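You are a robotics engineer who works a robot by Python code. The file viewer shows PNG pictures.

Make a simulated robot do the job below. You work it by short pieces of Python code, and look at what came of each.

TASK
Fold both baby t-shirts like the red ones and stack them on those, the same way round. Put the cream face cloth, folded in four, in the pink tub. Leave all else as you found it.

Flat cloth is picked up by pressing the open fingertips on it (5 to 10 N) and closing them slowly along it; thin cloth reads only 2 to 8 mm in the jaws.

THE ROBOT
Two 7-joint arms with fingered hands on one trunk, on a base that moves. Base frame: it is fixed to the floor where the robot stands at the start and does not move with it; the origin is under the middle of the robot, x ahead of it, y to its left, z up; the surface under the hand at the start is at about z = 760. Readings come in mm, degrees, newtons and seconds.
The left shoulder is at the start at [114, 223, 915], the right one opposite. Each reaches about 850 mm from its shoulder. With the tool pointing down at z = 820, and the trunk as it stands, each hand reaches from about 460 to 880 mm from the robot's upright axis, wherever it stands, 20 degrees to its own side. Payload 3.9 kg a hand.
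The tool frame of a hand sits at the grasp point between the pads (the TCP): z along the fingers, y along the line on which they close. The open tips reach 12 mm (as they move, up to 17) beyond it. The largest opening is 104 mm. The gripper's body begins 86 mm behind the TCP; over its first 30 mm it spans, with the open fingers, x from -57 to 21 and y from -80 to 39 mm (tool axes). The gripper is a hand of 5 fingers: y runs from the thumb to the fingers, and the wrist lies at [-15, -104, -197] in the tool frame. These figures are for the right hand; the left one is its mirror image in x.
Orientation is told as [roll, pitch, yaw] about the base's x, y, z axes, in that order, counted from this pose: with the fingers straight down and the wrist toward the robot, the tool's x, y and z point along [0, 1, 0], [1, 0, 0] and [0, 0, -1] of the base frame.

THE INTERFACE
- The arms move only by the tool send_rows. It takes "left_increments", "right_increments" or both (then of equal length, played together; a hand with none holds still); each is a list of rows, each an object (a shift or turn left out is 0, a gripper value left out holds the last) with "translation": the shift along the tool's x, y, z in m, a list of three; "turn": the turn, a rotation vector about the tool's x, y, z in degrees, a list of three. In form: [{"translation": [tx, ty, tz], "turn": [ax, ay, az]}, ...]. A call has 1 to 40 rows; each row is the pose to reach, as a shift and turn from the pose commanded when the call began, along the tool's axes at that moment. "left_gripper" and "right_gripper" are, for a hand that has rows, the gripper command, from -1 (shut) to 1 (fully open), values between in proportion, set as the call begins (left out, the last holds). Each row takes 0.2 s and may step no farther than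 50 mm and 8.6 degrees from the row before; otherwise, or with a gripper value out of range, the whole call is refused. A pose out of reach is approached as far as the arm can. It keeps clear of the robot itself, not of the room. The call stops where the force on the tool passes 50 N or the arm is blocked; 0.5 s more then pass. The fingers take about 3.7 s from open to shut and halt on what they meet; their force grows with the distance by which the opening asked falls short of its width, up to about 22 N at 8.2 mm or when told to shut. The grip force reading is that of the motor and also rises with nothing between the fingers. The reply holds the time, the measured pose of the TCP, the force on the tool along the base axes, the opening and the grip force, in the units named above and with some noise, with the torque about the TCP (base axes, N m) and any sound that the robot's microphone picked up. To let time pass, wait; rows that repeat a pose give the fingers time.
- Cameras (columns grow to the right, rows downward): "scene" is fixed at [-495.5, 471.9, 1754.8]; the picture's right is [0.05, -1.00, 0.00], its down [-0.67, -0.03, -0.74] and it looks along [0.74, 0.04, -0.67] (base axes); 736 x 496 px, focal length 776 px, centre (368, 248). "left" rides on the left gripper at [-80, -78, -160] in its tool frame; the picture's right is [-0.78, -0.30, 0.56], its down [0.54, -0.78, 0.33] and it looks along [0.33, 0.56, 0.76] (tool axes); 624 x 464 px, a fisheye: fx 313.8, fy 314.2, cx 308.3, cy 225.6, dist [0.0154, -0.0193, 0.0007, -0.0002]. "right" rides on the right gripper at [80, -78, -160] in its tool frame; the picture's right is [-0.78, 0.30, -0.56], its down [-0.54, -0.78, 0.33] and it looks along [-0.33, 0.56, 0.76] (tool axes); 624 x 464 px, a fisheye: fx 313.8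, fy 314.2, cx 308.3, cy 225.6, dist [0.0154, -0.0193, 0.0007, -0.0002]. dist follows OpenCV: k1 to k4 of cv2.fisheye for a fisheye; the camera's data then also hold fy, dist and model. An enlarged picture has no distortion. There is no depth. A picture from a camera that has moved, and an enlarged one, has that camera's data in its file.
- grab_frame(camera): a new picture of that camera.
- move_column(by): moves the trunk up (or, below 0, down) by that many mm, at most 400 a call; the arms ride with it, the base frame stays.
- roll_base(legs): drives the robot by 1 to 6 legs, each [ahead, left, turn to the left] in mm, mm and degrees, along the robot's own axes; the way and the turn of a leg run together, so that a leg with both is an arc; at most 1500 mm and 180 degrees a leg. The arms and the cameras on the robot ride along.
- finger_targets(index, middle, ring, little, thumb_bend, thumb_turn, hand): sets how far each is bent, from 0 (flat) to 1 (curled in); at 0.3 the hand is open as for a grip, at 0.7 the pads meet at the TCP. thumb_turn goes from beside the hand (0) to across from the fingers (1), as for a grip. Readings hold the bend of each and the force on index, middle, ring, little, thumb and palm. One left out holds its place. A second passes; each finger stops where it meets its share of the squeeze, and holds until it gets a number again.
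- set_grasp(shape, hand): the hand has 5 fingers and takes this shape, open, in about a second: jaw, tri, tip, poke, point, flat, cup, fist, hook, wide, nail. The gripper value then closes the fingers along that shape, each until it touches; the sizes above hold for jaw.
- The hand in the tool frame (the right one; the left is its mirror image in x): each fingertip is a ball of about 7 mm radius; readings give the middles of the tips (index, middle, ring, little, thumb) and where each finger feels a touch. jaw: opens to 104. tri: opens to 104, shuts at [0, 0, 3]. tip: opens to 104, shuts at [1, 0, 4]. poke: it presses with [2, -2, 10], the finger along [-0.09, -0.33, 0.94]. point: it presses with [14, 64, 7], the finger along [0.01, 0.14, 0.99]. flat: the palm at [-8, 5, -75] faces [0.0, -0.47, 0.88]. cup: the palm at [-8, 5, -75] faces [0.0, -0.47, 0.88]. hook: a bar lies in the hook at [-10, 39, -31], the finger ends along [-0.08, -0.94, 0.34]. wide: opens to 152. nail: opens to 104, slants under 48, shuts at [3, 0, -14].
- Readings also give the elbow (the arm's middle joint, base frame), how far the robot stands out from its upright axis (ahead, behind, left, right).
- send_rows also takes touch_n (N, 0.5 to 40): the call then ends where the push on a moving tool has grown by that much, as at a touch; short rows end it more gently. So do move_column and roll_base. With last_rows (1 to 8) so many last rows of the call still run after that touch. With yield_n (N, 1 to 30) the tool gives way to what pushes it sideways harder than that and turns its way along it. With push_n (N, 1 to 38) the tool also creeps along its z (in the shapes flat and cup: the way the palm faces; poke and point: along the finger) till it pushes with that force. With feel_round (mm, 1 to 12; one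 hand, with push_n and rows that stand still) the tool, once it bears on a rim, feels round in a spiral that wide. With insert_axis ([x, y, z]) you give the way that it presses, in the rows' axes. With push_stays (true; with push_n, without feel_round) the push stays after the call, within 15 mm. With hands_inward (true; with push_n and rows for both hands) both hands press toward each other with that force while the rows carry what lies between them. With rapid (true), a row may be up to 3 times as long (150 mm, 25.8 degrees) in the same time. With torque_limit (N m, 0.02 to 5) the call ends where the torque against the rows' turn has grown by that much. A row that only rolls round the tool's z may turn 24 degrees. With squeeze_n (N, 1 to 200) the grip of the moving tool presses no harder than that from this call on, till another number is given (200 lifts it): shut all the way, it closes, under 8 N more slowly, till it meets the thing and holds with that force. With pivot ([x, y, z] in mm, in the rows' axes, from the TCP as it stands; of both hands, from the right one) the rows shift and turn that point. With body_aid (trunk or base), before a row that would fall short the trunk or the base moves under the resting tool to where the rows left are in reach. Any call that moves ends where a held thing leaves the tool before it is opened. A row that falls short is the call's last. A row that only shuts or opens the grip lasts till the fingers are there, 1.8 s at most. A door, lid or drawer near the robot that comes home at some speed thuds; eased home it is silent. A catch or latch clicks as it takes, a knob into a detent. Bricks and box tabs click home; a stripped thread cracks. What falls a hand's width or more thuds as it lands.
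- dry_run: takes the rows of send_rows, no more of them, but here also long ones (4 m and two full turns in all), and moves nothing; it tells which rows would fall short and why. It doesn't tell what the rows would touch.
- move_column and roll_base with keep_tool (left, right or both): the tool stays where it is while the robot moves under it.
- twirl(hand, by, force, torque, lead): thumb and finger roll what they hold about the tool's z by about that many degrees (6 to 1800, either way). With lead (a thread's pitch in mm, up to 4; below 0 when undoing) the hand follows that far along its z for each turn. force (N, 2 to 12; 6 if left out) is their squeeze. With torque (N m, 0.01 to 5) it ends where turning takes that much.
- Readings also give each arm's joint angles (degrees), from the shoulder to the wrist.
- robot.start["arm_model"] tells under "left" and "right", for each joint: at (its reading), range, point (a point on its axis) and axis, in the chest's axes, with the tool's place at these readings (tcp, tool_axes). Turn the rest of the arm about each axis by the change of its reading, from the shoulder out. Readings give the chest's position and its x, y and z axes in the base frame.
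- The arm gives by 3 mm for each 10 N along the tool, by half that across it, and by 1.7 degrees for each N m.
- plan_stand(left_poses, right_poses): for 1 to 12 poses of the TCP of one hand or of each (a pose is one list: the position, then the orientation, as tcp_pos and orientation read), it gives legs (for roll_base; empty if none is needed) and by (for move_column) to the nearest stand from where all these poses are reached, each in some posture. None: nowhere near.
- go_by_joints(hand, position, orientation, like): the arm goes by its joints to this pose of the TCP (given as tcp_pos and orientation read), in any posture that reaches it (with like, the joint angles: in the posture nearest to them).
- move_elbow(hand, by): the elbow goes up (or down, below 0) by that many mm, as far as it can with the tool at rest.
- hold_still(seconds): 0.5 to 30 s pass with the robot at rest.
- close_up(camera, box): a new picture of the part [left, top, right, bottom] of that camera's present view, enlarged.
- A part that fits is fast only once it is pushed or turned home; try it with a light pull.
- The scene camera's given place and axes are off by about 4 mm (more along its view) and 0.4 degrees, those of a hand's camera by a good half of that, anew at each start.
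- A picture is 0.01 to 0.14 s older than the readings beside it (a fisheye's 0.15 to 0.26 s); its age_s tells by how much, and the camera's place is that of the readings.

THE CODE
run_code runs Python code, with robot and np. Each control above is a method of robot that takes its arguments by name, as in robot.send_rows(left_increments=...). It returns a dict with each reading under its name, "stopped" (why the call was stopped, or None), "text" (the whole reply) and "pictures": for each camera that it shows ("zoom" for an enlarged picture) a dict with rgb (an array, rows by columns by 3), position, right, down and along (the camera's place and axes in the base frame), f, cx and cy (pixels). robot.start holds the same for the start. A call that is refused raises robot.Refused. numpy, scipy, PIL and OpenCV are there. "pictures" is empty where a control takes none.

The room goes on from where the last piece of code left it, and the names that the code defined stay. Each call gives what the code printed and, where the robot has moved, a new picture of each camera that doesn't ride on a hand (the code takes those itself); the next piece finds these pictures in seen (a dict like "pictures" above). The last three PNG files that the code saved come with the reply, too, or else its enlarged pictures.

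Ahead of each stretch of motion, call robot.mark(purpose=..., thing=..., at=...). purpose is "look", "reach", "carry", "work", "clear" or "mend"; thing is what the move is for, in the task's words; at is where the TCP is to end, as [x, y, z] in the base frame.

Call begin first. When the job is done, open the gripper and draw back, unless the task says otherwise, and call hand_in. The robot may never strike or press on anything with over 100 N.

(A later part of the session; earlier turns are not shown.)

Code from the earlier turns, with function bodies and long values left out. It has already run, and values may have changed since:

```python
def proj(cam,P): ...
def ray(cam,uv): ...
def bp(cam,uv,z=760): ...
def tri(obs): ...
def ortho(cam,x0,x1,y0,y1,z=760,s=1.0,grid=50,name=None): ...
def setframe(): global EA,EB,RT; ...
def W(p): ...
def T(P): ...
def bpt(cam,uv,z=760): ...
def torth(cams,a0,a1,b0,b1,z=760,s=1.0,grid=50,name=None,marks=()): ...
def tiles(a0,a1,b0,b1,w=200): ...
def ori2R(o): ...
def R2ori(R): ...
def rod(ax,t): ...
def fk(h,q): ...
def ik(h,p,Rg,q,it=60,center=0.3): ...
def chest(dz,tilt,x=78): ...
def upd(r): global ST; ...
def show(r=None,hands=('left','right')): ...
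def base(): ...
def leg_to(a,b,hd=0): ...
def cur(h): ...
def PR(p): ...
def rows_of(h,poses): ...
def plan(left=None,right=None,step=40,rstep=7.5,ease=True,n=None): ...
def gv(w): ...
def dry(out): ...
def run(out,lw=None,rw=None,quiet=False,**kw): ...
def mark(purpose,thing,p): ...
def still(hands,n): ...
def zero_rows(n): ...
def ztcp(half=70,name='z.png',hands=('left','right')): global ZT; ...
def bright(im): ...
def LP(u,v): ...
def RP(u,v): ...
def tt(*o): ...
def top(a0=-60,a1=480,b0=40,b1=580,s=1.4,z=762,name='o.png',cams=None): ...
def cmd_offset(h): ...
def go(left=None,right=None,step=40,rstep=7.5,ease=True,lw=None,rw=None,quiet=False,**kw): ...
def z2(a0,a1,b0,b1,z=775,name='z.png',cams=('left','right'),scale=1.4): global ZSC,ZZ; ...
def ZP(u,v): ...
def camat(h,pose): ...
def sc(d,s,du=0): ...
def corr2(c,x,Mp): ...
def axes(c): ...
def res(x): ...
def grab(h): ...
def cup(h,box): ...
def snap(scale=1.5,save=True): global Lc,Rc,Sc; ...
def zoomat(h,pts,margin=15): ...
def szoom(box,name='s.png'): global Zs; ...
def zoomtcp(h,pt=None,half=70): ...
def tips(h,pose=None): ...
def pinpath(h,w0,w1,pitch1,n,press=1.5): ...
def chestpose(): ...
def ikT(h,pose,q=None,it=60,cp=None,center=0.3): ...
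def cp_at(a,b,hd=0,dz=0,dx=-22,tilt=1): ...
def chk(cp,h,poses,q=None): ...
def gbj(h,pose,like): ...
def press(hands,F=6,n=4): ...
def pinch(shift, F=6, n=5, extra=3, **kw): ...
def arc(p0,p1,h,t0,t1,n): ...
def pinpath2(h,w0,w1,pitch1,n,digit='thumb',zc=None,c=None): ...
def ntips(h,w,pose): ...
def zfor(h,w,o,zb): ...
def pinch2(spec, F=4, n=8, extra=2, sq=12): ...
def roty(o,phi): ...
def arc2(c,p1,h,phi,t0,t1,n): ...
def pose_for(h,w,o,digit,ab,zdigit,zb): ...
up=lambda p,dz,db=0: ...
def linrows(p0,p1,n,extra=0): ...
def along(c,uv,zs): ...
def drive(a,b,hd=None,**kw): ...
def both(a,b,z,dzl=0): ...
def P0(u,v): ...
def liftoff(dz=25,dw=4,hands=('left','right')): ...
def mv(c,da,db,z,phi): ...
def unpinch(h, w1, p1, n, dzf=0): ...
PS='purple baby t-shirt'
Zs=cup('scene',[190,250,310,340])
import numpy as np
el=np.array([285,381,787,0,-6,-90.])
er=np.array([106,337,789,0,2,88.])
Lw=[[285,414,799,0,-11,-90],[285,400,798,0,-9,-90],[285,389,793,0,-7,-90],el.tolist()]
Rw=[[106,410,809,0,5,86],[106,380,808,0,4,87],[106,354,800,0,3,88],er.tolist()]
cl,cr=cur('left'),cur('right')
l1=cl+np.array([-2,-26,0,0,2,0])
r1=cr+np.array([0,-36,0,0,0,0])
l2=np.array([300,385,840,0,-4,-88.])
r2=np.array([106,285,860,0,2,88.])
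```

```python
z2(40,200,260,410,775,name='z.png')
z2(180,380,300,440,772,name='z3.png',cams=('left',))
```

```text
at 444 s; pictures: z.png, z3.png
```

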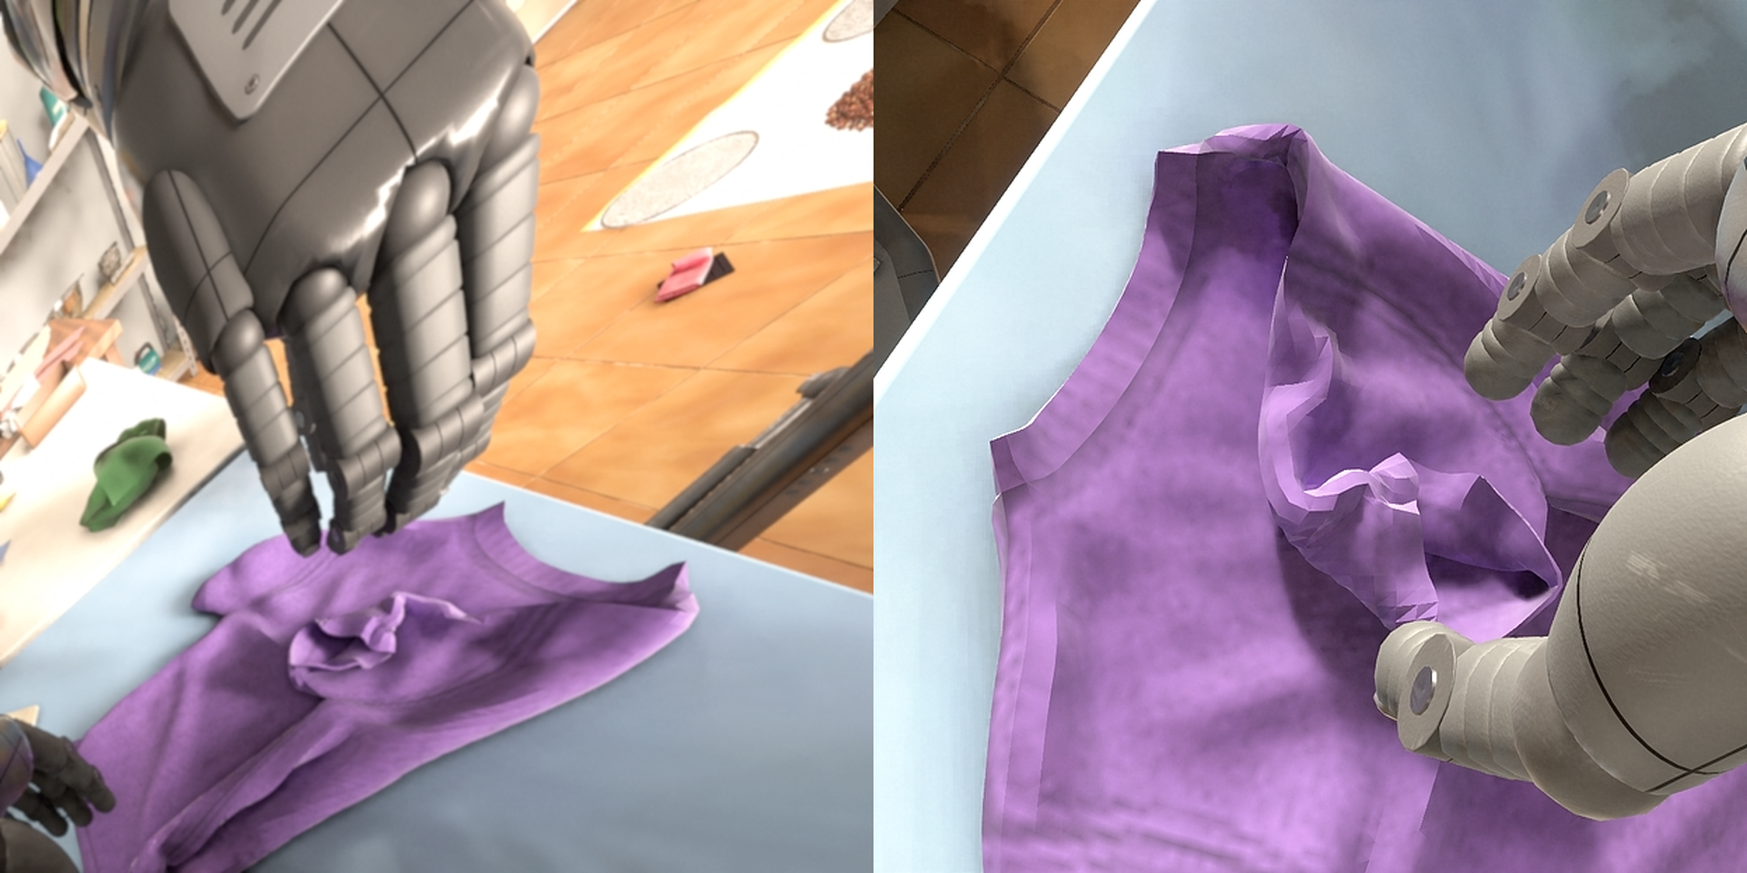

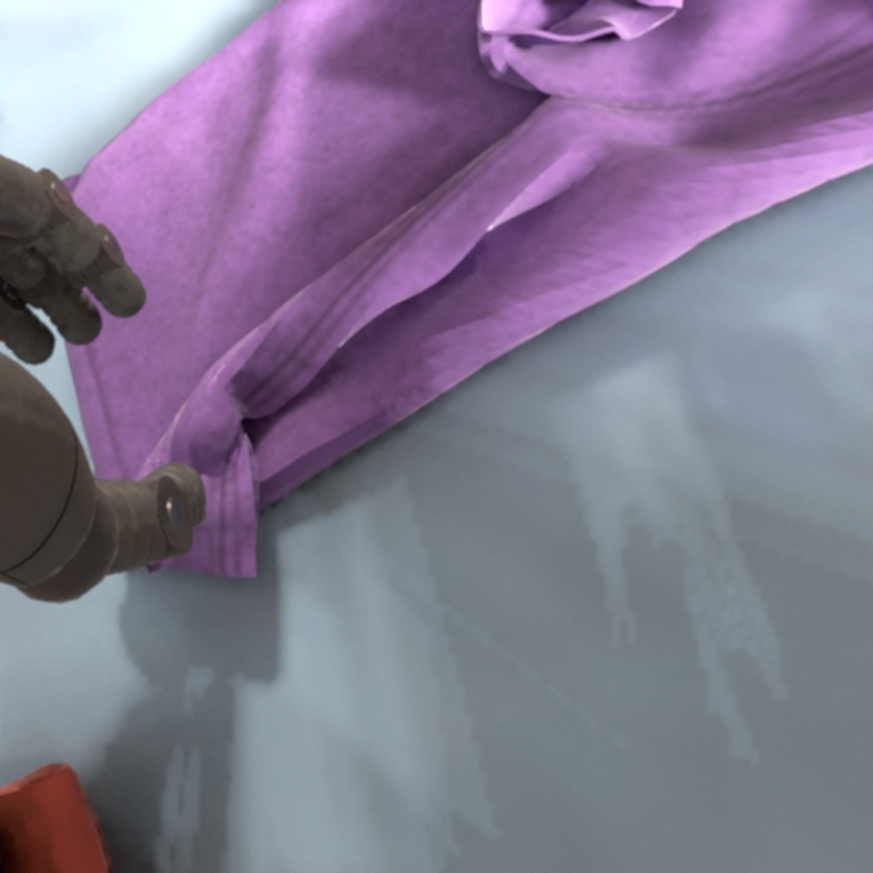

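```python
z2(280,380,350,450,778,name='z.png',cams=('left',))
ZL=ZP['left'] if isinstance(ZP,dict) else ZP
szoom([200,255,300,322])
print(type(ZP), ZL['rgb'].shape, Zs['rgb'].shape)
```

```text
Traceback (most recent call last):
  File "code183", line 4, in <module>
    print(type(ZP), ZL['rgb'].shape, Zs['rgb'].shape)
                    ~~^^^^^^^
TypeError: 'function' object is not subscriptable
at 444 s; pictures: z.png, s.png
```

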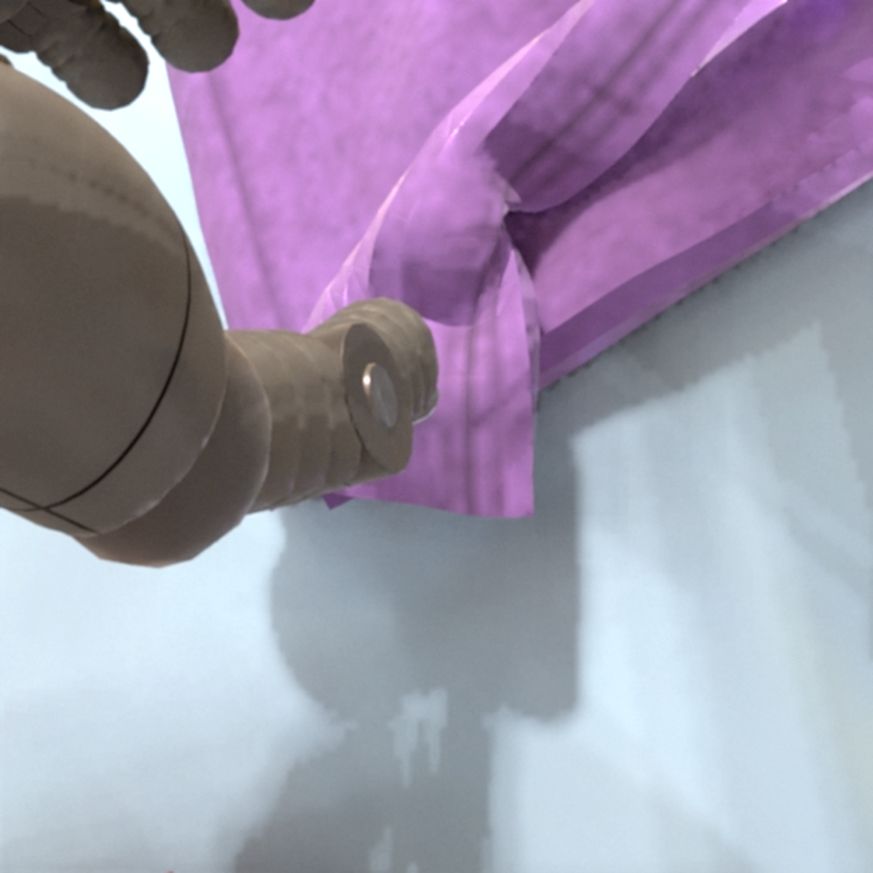

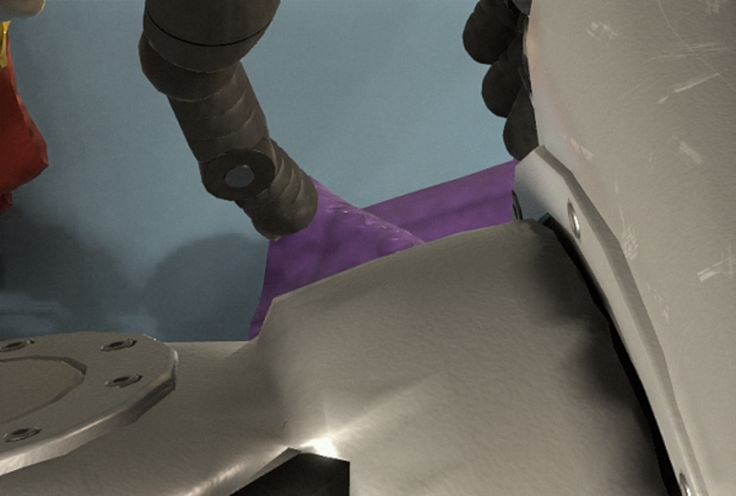

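```python
def pose2(h,w,yaw,Fab,zf,zt,roll=0):
    best=None
    for p in np.arange(-45,45,0.5):
        q=pose_for(h,w,[roll,p,yaw],'fingers',Fab,'fingers',zf)
        e=abs(ntips(h,w,q)[4,2]-7-zt)
        if best is None or e<best[0]: best=(e,q)
    return best[1]
pl=pose2('left',48,-76,(328,380),781,764)
print(np.round(pl,1)); print(np.round(ntips('left',48,pl)))
r0=pose_for('right',42,[0,12,88],'fingers',(116,352),'fingers',777)
r1=pose_for('right',42,[0,12,88],'fingers',(116,290),'fingers',774)
print(np.round(r0),np.round(r1))
P=plan(left=[up(pl,45),up(pl,20),pl],right=[up(r0,30),r0,r1],step=20)
print(dry(P))
```

```text
[318.1 409.3 783.    0.  -16.5 -76. ]
[[320. 378. 788.]
 [336. 382. 788.]
 [352. 386. 792.]
 [367. 392. 804.]
 [311. 438. 771.]]
[113. 326. 794.   0.  12.  88.] [113. 264. 791.   0.  12.  88.]
every row is in reach
left fingertips at the last pose, as now bent (base frame): [[470.0, 722.0, 787.0], [484.0, 733.0, 788.0], [496.0, 743.0, 791.0], [506.0, 754.0, 804.0], [439.0, 771.0, 772.0]]
right fingertips at the last pose, as now bent (base frame): [[315.0, 554.0, 781.0], [330.0, 560.0, 781.0], [345.0, 567.0, 785.0], [358.0, 577.0, 797.0], [342.0, 503.0, 795.0]]
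at 444 s; pictures: scene
```

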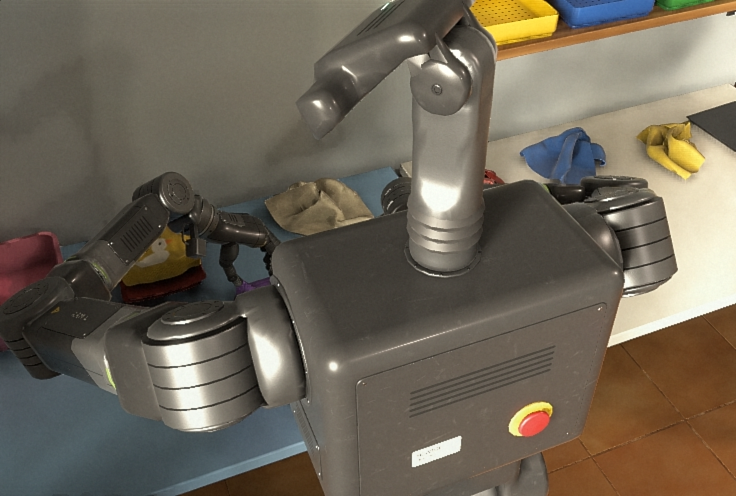

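```python
pl=pl+np.array([2,3,0,0,0,0])
mark('mend',PS,pl)
r=go(left=[up(pl,45)+np.array([0,3,0,0,0,0]),up(pl,20)+np.array([0,3,0,0,0,0]),pl],right=[up(r0,30),r0,r1],step=20,lw=48,rw=42)
snap(); ztcp(70)
```

```text
t 447.0 stopped None
left tab [319.8 413.3 783.1] ori [  0.4 -16.3 -76.1] F [-0.6, -0.3, 0.7] w 47.2 gf 0.0 ff [0.0, 0.0, 0.1, 0.0, 0.0, 0.0] q [48, 34, -62, 67, 109, -49, -73]
right tab [112.5 263.4 790.9] ori [ 0.2 11.9 88. ] F [0.0, 0.2, -0.1] w 42.1 gf 0.0 ff [0.0, 0.0, 0.0, 0.0, 0.1, 0.1] q [52, 34, -82, 111, 60, -64, -14]
at 447 s; pictures: scene, hands.png, z.png
```

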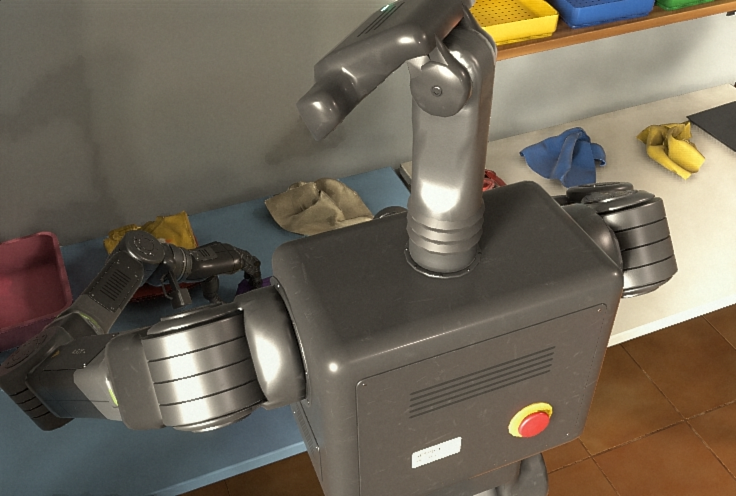

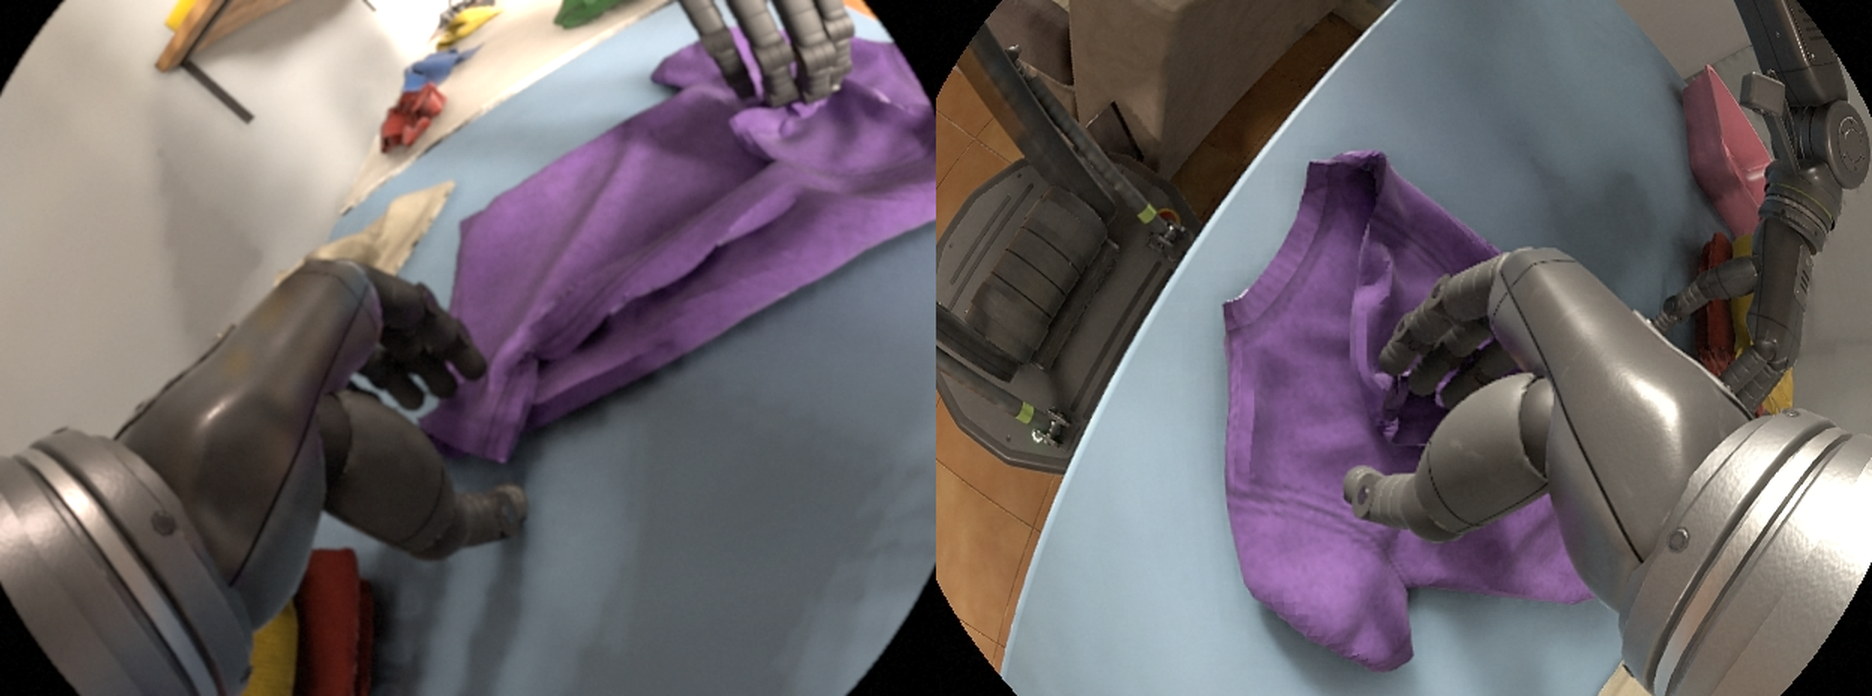

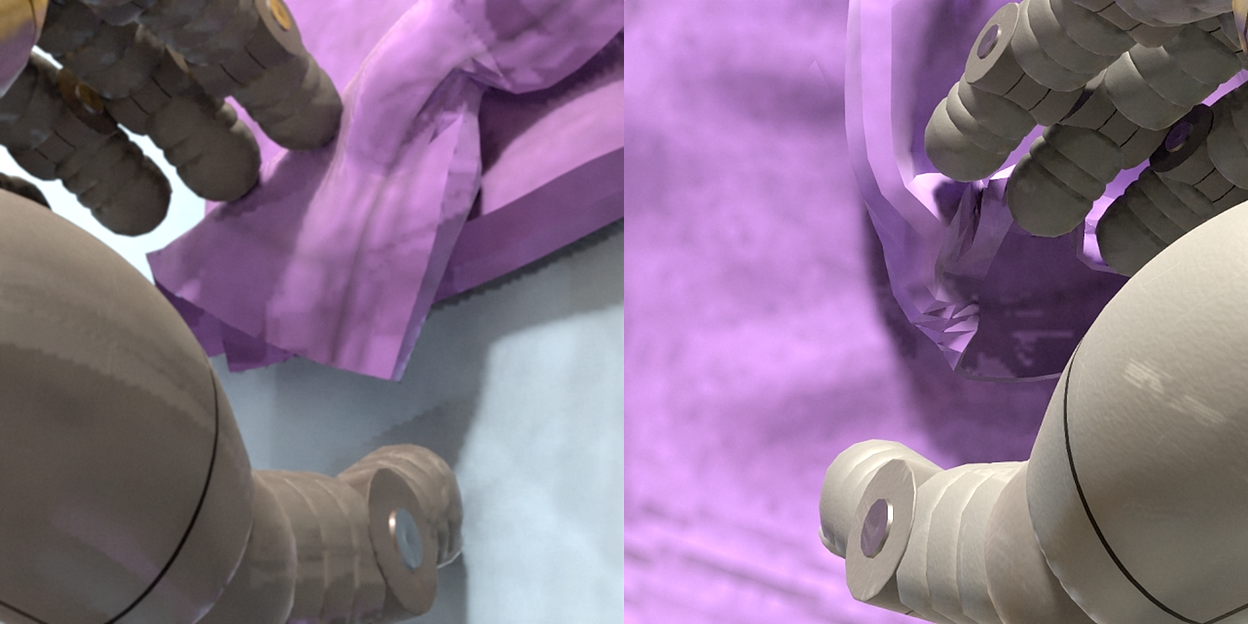

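```python
n=8
ws=np.linspace(47,0,n+1)[1:]; zt=np.interp(np.linspace(0,1,n+1)[1:],[0,0.3,0.7,1],[764,765,777,779])
poses=[pose2('left',w,-76,(330,384),781,z) for w,z in zip(ws,zt)]
poses+= [poses[-1]]*2
print(np.round(poses,1))
r=robot.send_rows(left_increments=rows_of('left',np.array(poses)),left_gripper=-1,squeeze_n=12)
show(r)
snap(); ztcp(70,hands=('left',))
```

```text
[[320.9 410.  783.    0.  -18.5 -76. ]
 [321.6 407.2 783.3   0.  -20.  -76. ]
 [322.3 404.5 784.5   0.  -19.5 -76. ]
 [323.  401.9 786.3   0.  -17.  -76. ]
 [323.6 399.2 788.3   0.  -13.  -76. ]
 [324.3 396.4 789.7   0.  -10.  -76. ]
 [325.  393.6 790.    0.  -11.  -76. ]
 [325.7 390.8 790.5   0.  -12.  -76. ]
 [325.7 390.8 790.5   0.  -12.  -76. ]
 [325.7 390.8 790.5   0.  -12.  -76. ]]
t 449.5 stopped None
left tab [326.2 390.2 790.3] ori [ -0.3 -11.9 -75.9] F [-0.6, -0.3, 0.5] w 0.0 gf 12.3 ff [0.0, 0.1, 0.0, 0.0, 0.0, 0.0] q [53, 31, -68, 67, 104, -48, -64]
right tab [112.5 263.6 790.8] ori [ 0.2 12.  88. ] F [0.0, 0.3, 0.1] w 42.1 gf 0.2 ff [0.0, 0.0, 0.1, 0.1, 0.0, 0.0] q [52, 34, -82, 111, 60, -64, -14]
at 450 s; pictures: scene, hands.png, z.png
```

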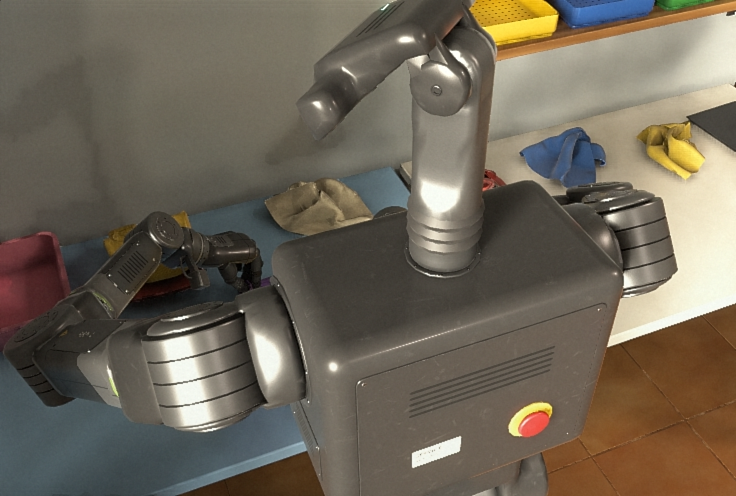

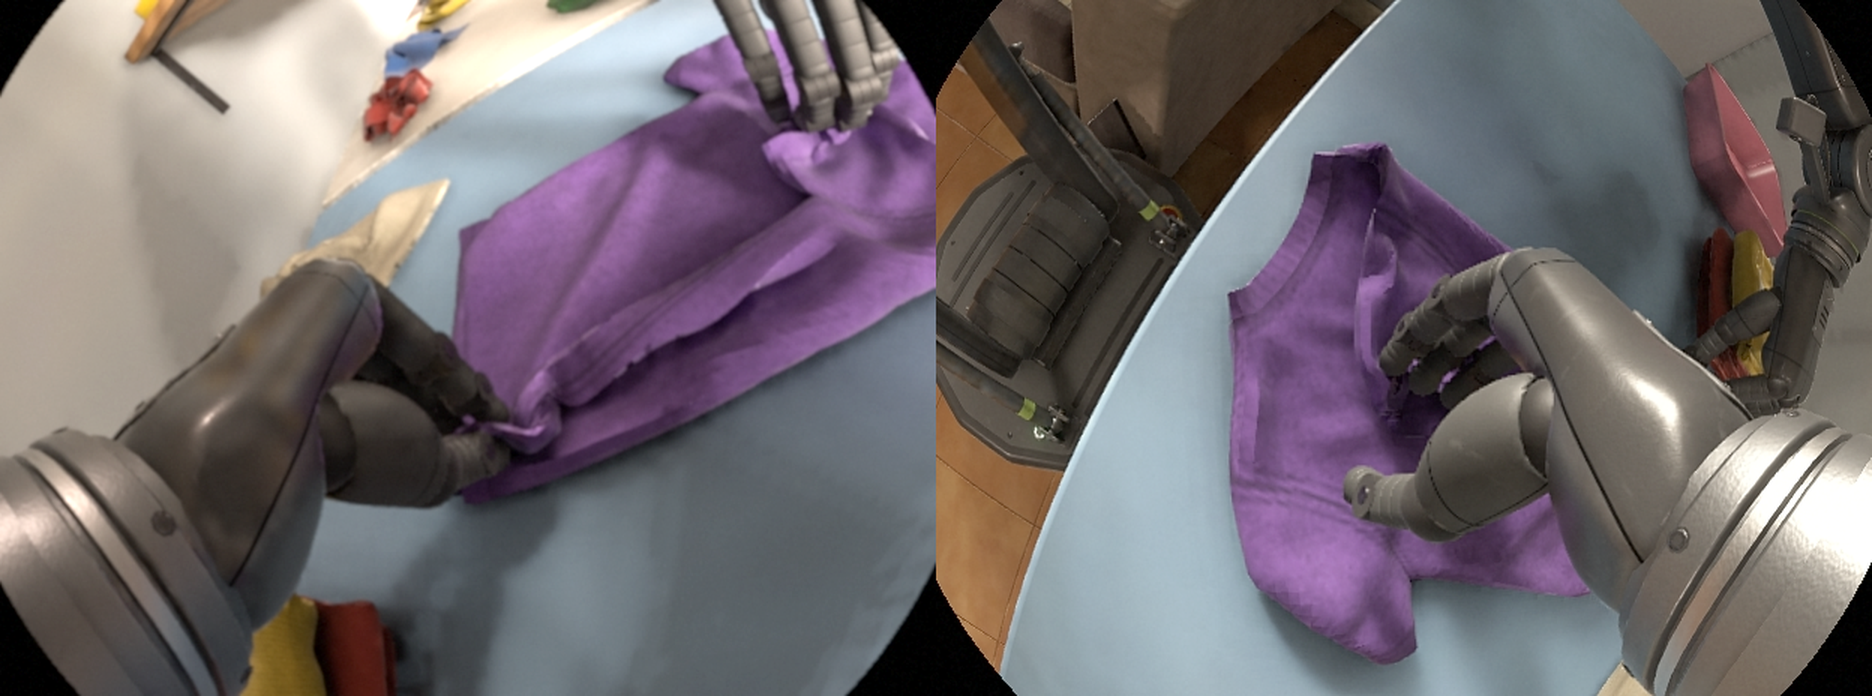

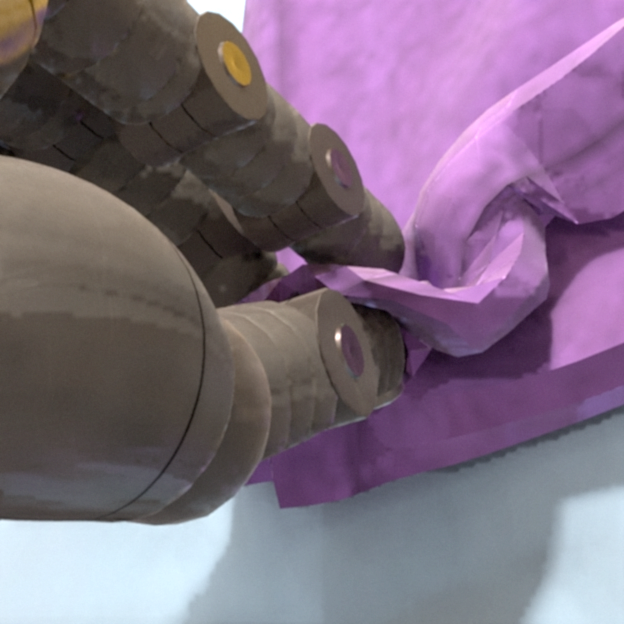

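```python
cr=cur('right')
el=[357,360,791,0,-6,-28]
mark('mend',PS,el)
r=go(left=[[334,383,801,0,-11,-66],[347,370,802,0,-9,-46],el],right=[up(cr,-5),up(cr,-7),up(cr,-7)],step=14)
snap(); top(0,400,100,560,2,772)
```

```text
t 451.7 stopped None
left tab [357.1 360.  791.4] ori [ -0.2  -6.4 -27.8] F [-0.7, -0.1, 0.6] w 0.0 gf 12.0 ff [0.0, 0.0, 0.0, 0.1, 0.1, 0.0] q [51, 27, -71, 82, 33, -45, 34]
right tab [112.6 263.7 784.1] ori [ 0.2 12.  88. ] F [0.1, 0.1, 0.2] w 42.1 gf 0.1 ff [0.0, 0.0, 0.0, 0.0, 0.0, 0.1] q [51, 33, -82, 110, 60, -63, -14]
at 452 s; pictures: scene, hands.png, o.png
```

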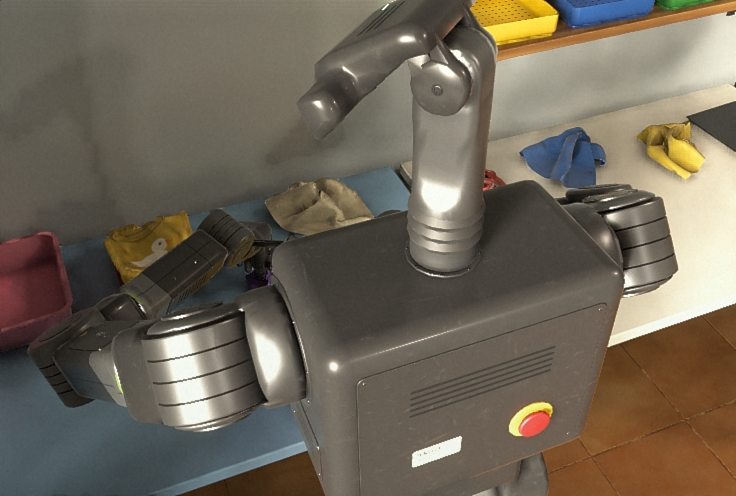

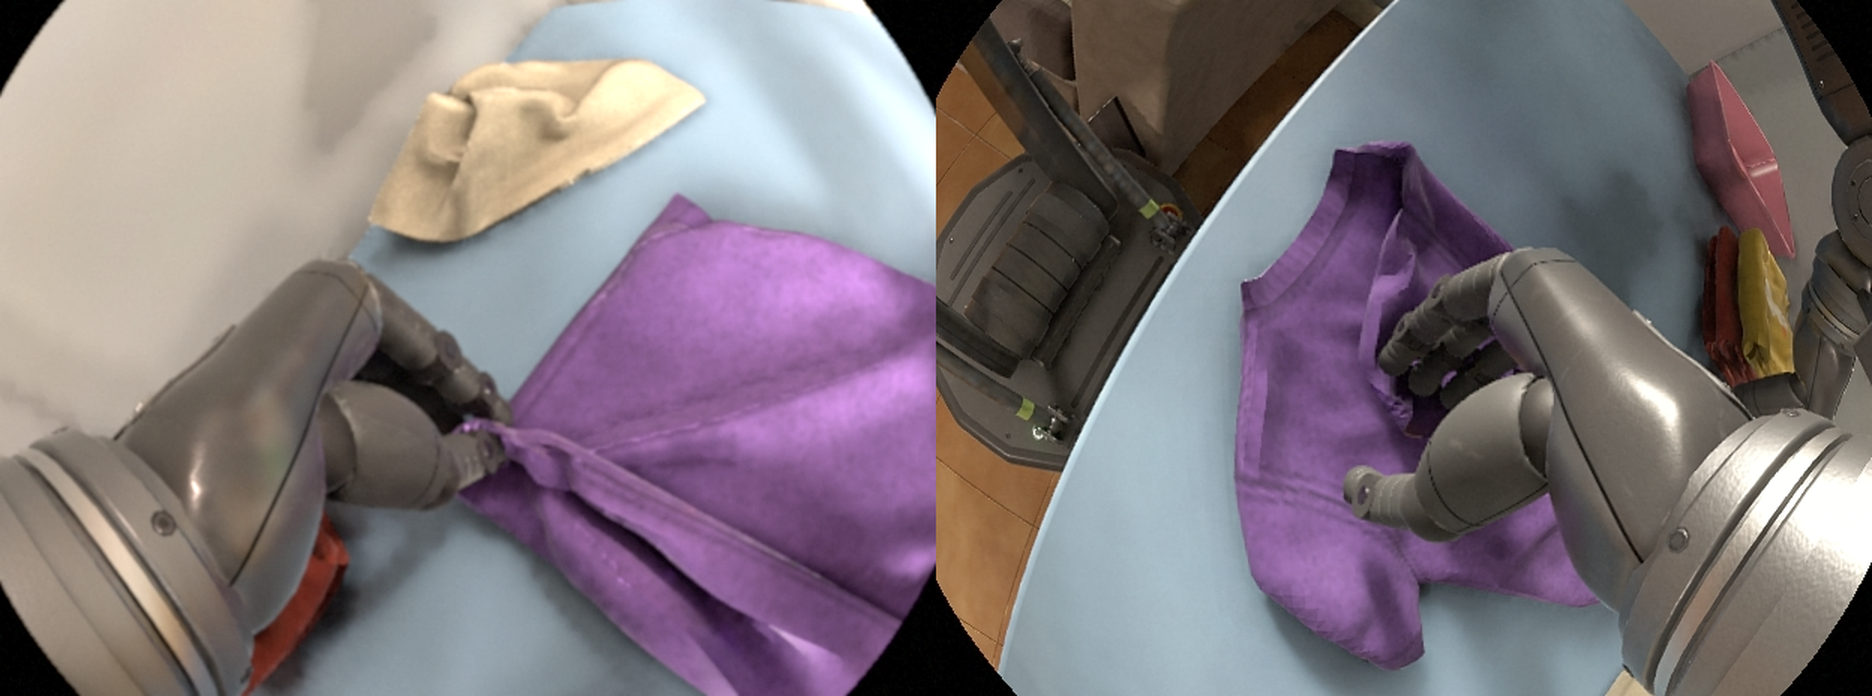

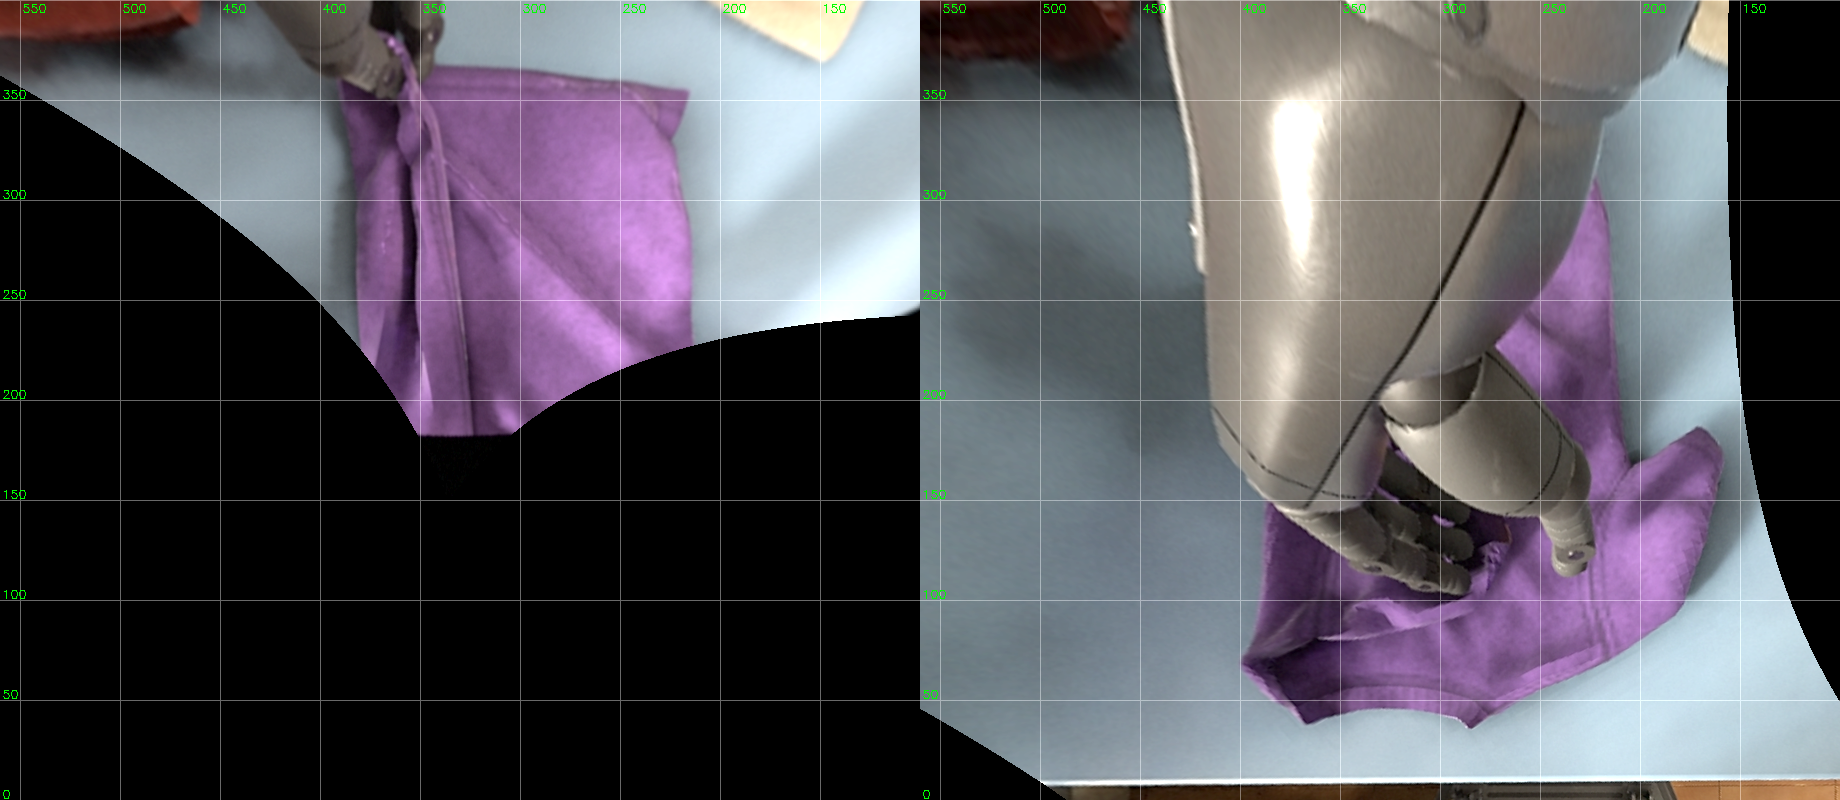

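```python
el=[354,419,798,0,-10,-68]
mark('mend',PS,[355,388,789,0,0,0])
r=go(left=[[356,378,802,0,-7,-40],[355,400,804,0,-9,-56],el],step=16)
snap(); top(0,400,100,560,2,772)
```

```text
t 453.5 stopped None
left tab [354.1 418.6 798.5] ori [  0.1  -9.9 -68.1] F [-0.6, -0.7, 0.4] w 0.0 gf 12.6 ff [0.1, 0.1, 0.1, 0.0, 0.1, 0.1] q [56, 33, -71, 66, 103, -44, -57]
at 454 s; pictures: scene, hands.png, o.png
```

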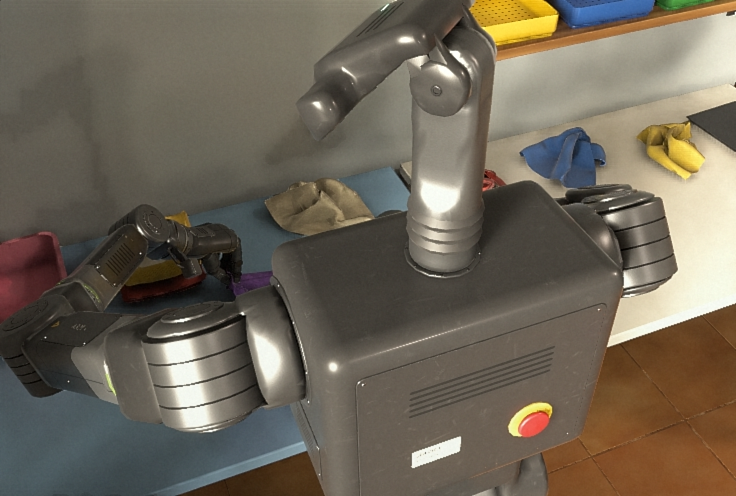

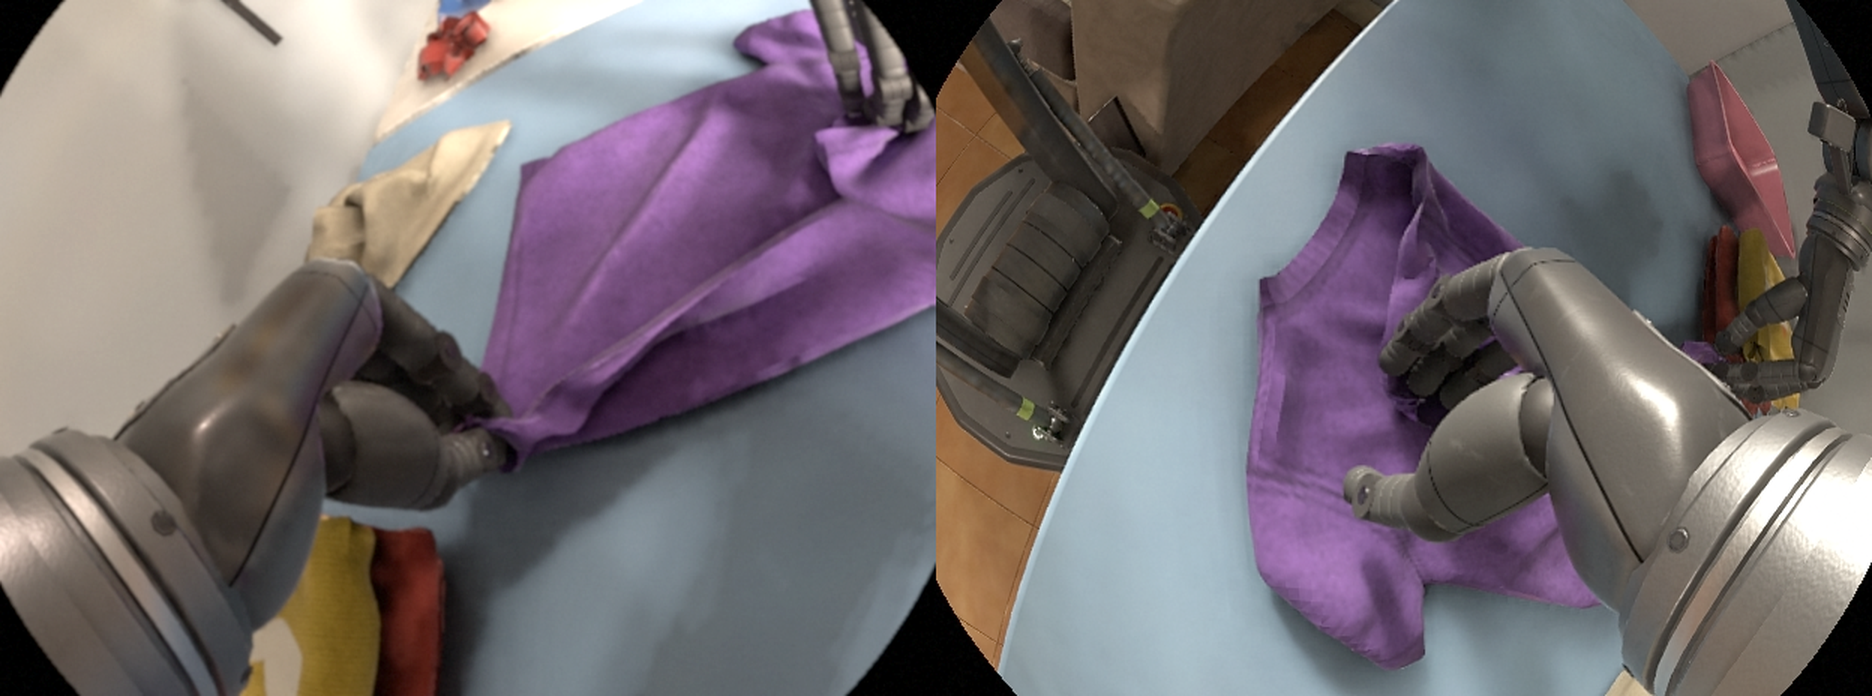

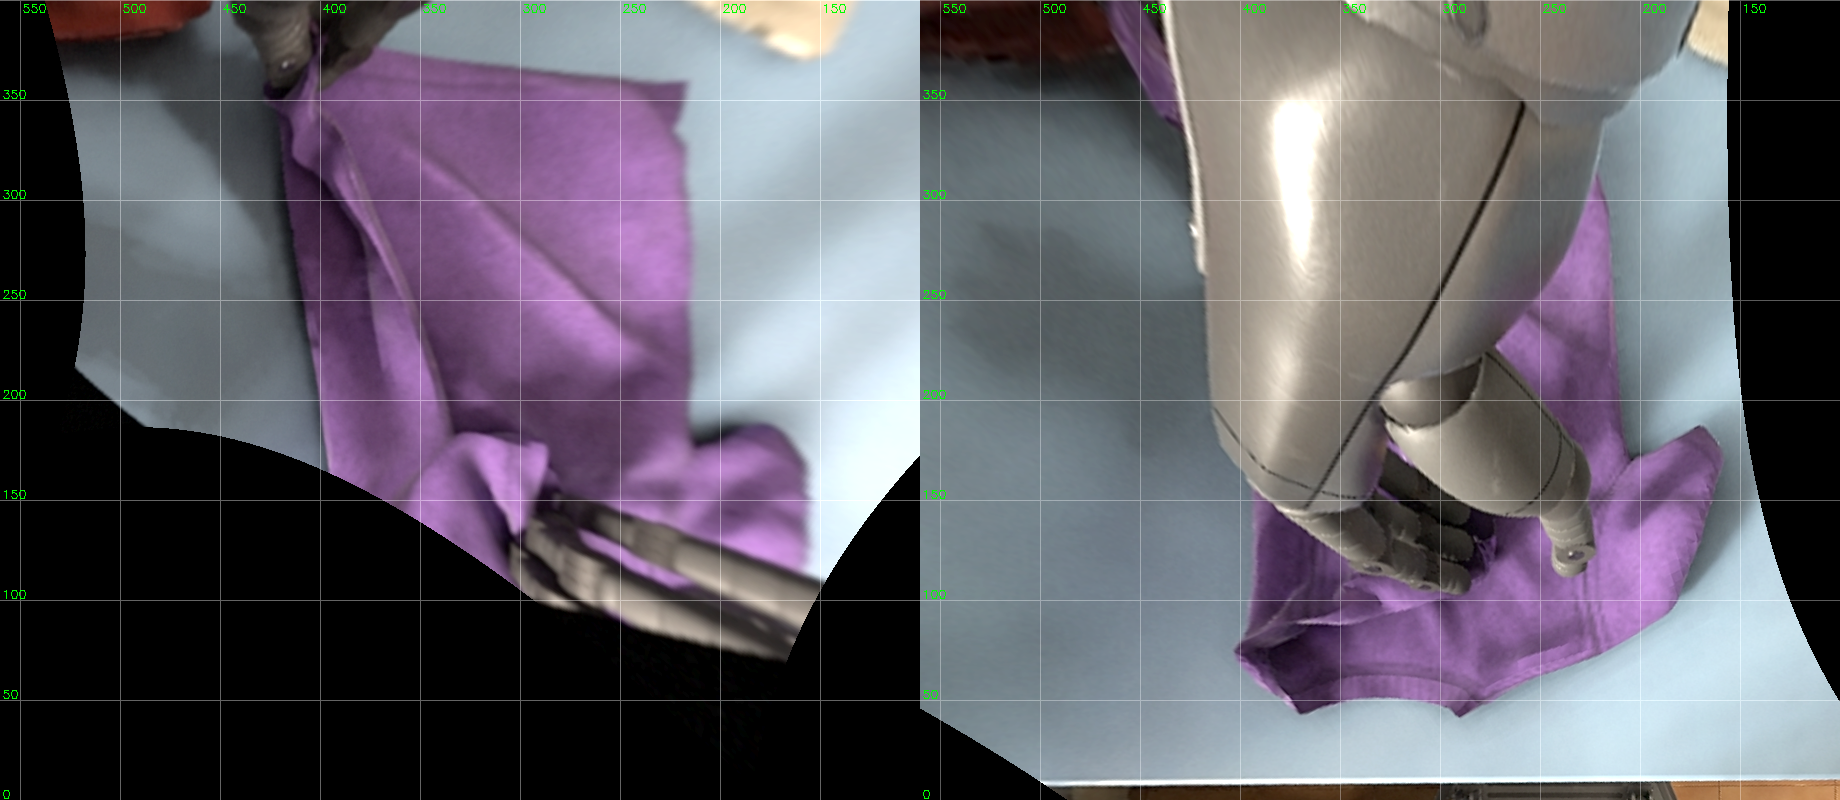

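```python
el=[355,386,787,0,-4,-40]
r=go(left=[[355,402,795,0,-7,-54],el],step=12)
snap(); top(0,400,100,560,2,772)
```

```text
t 455.0 stopped None
left tab [354.6 386.1 786.8] ori [ -0.2  -3.8 -40.1] F [-0.3, 0.1, 0.3] w 0.0 gf 12.4 ff [0.0, 0.0, 0.0, 0.1, 0.1, 0.0] q [60, 32, -83, 78, 57, -35, 14]
at 455 s; pictures: scene, hands.png, o.png
```

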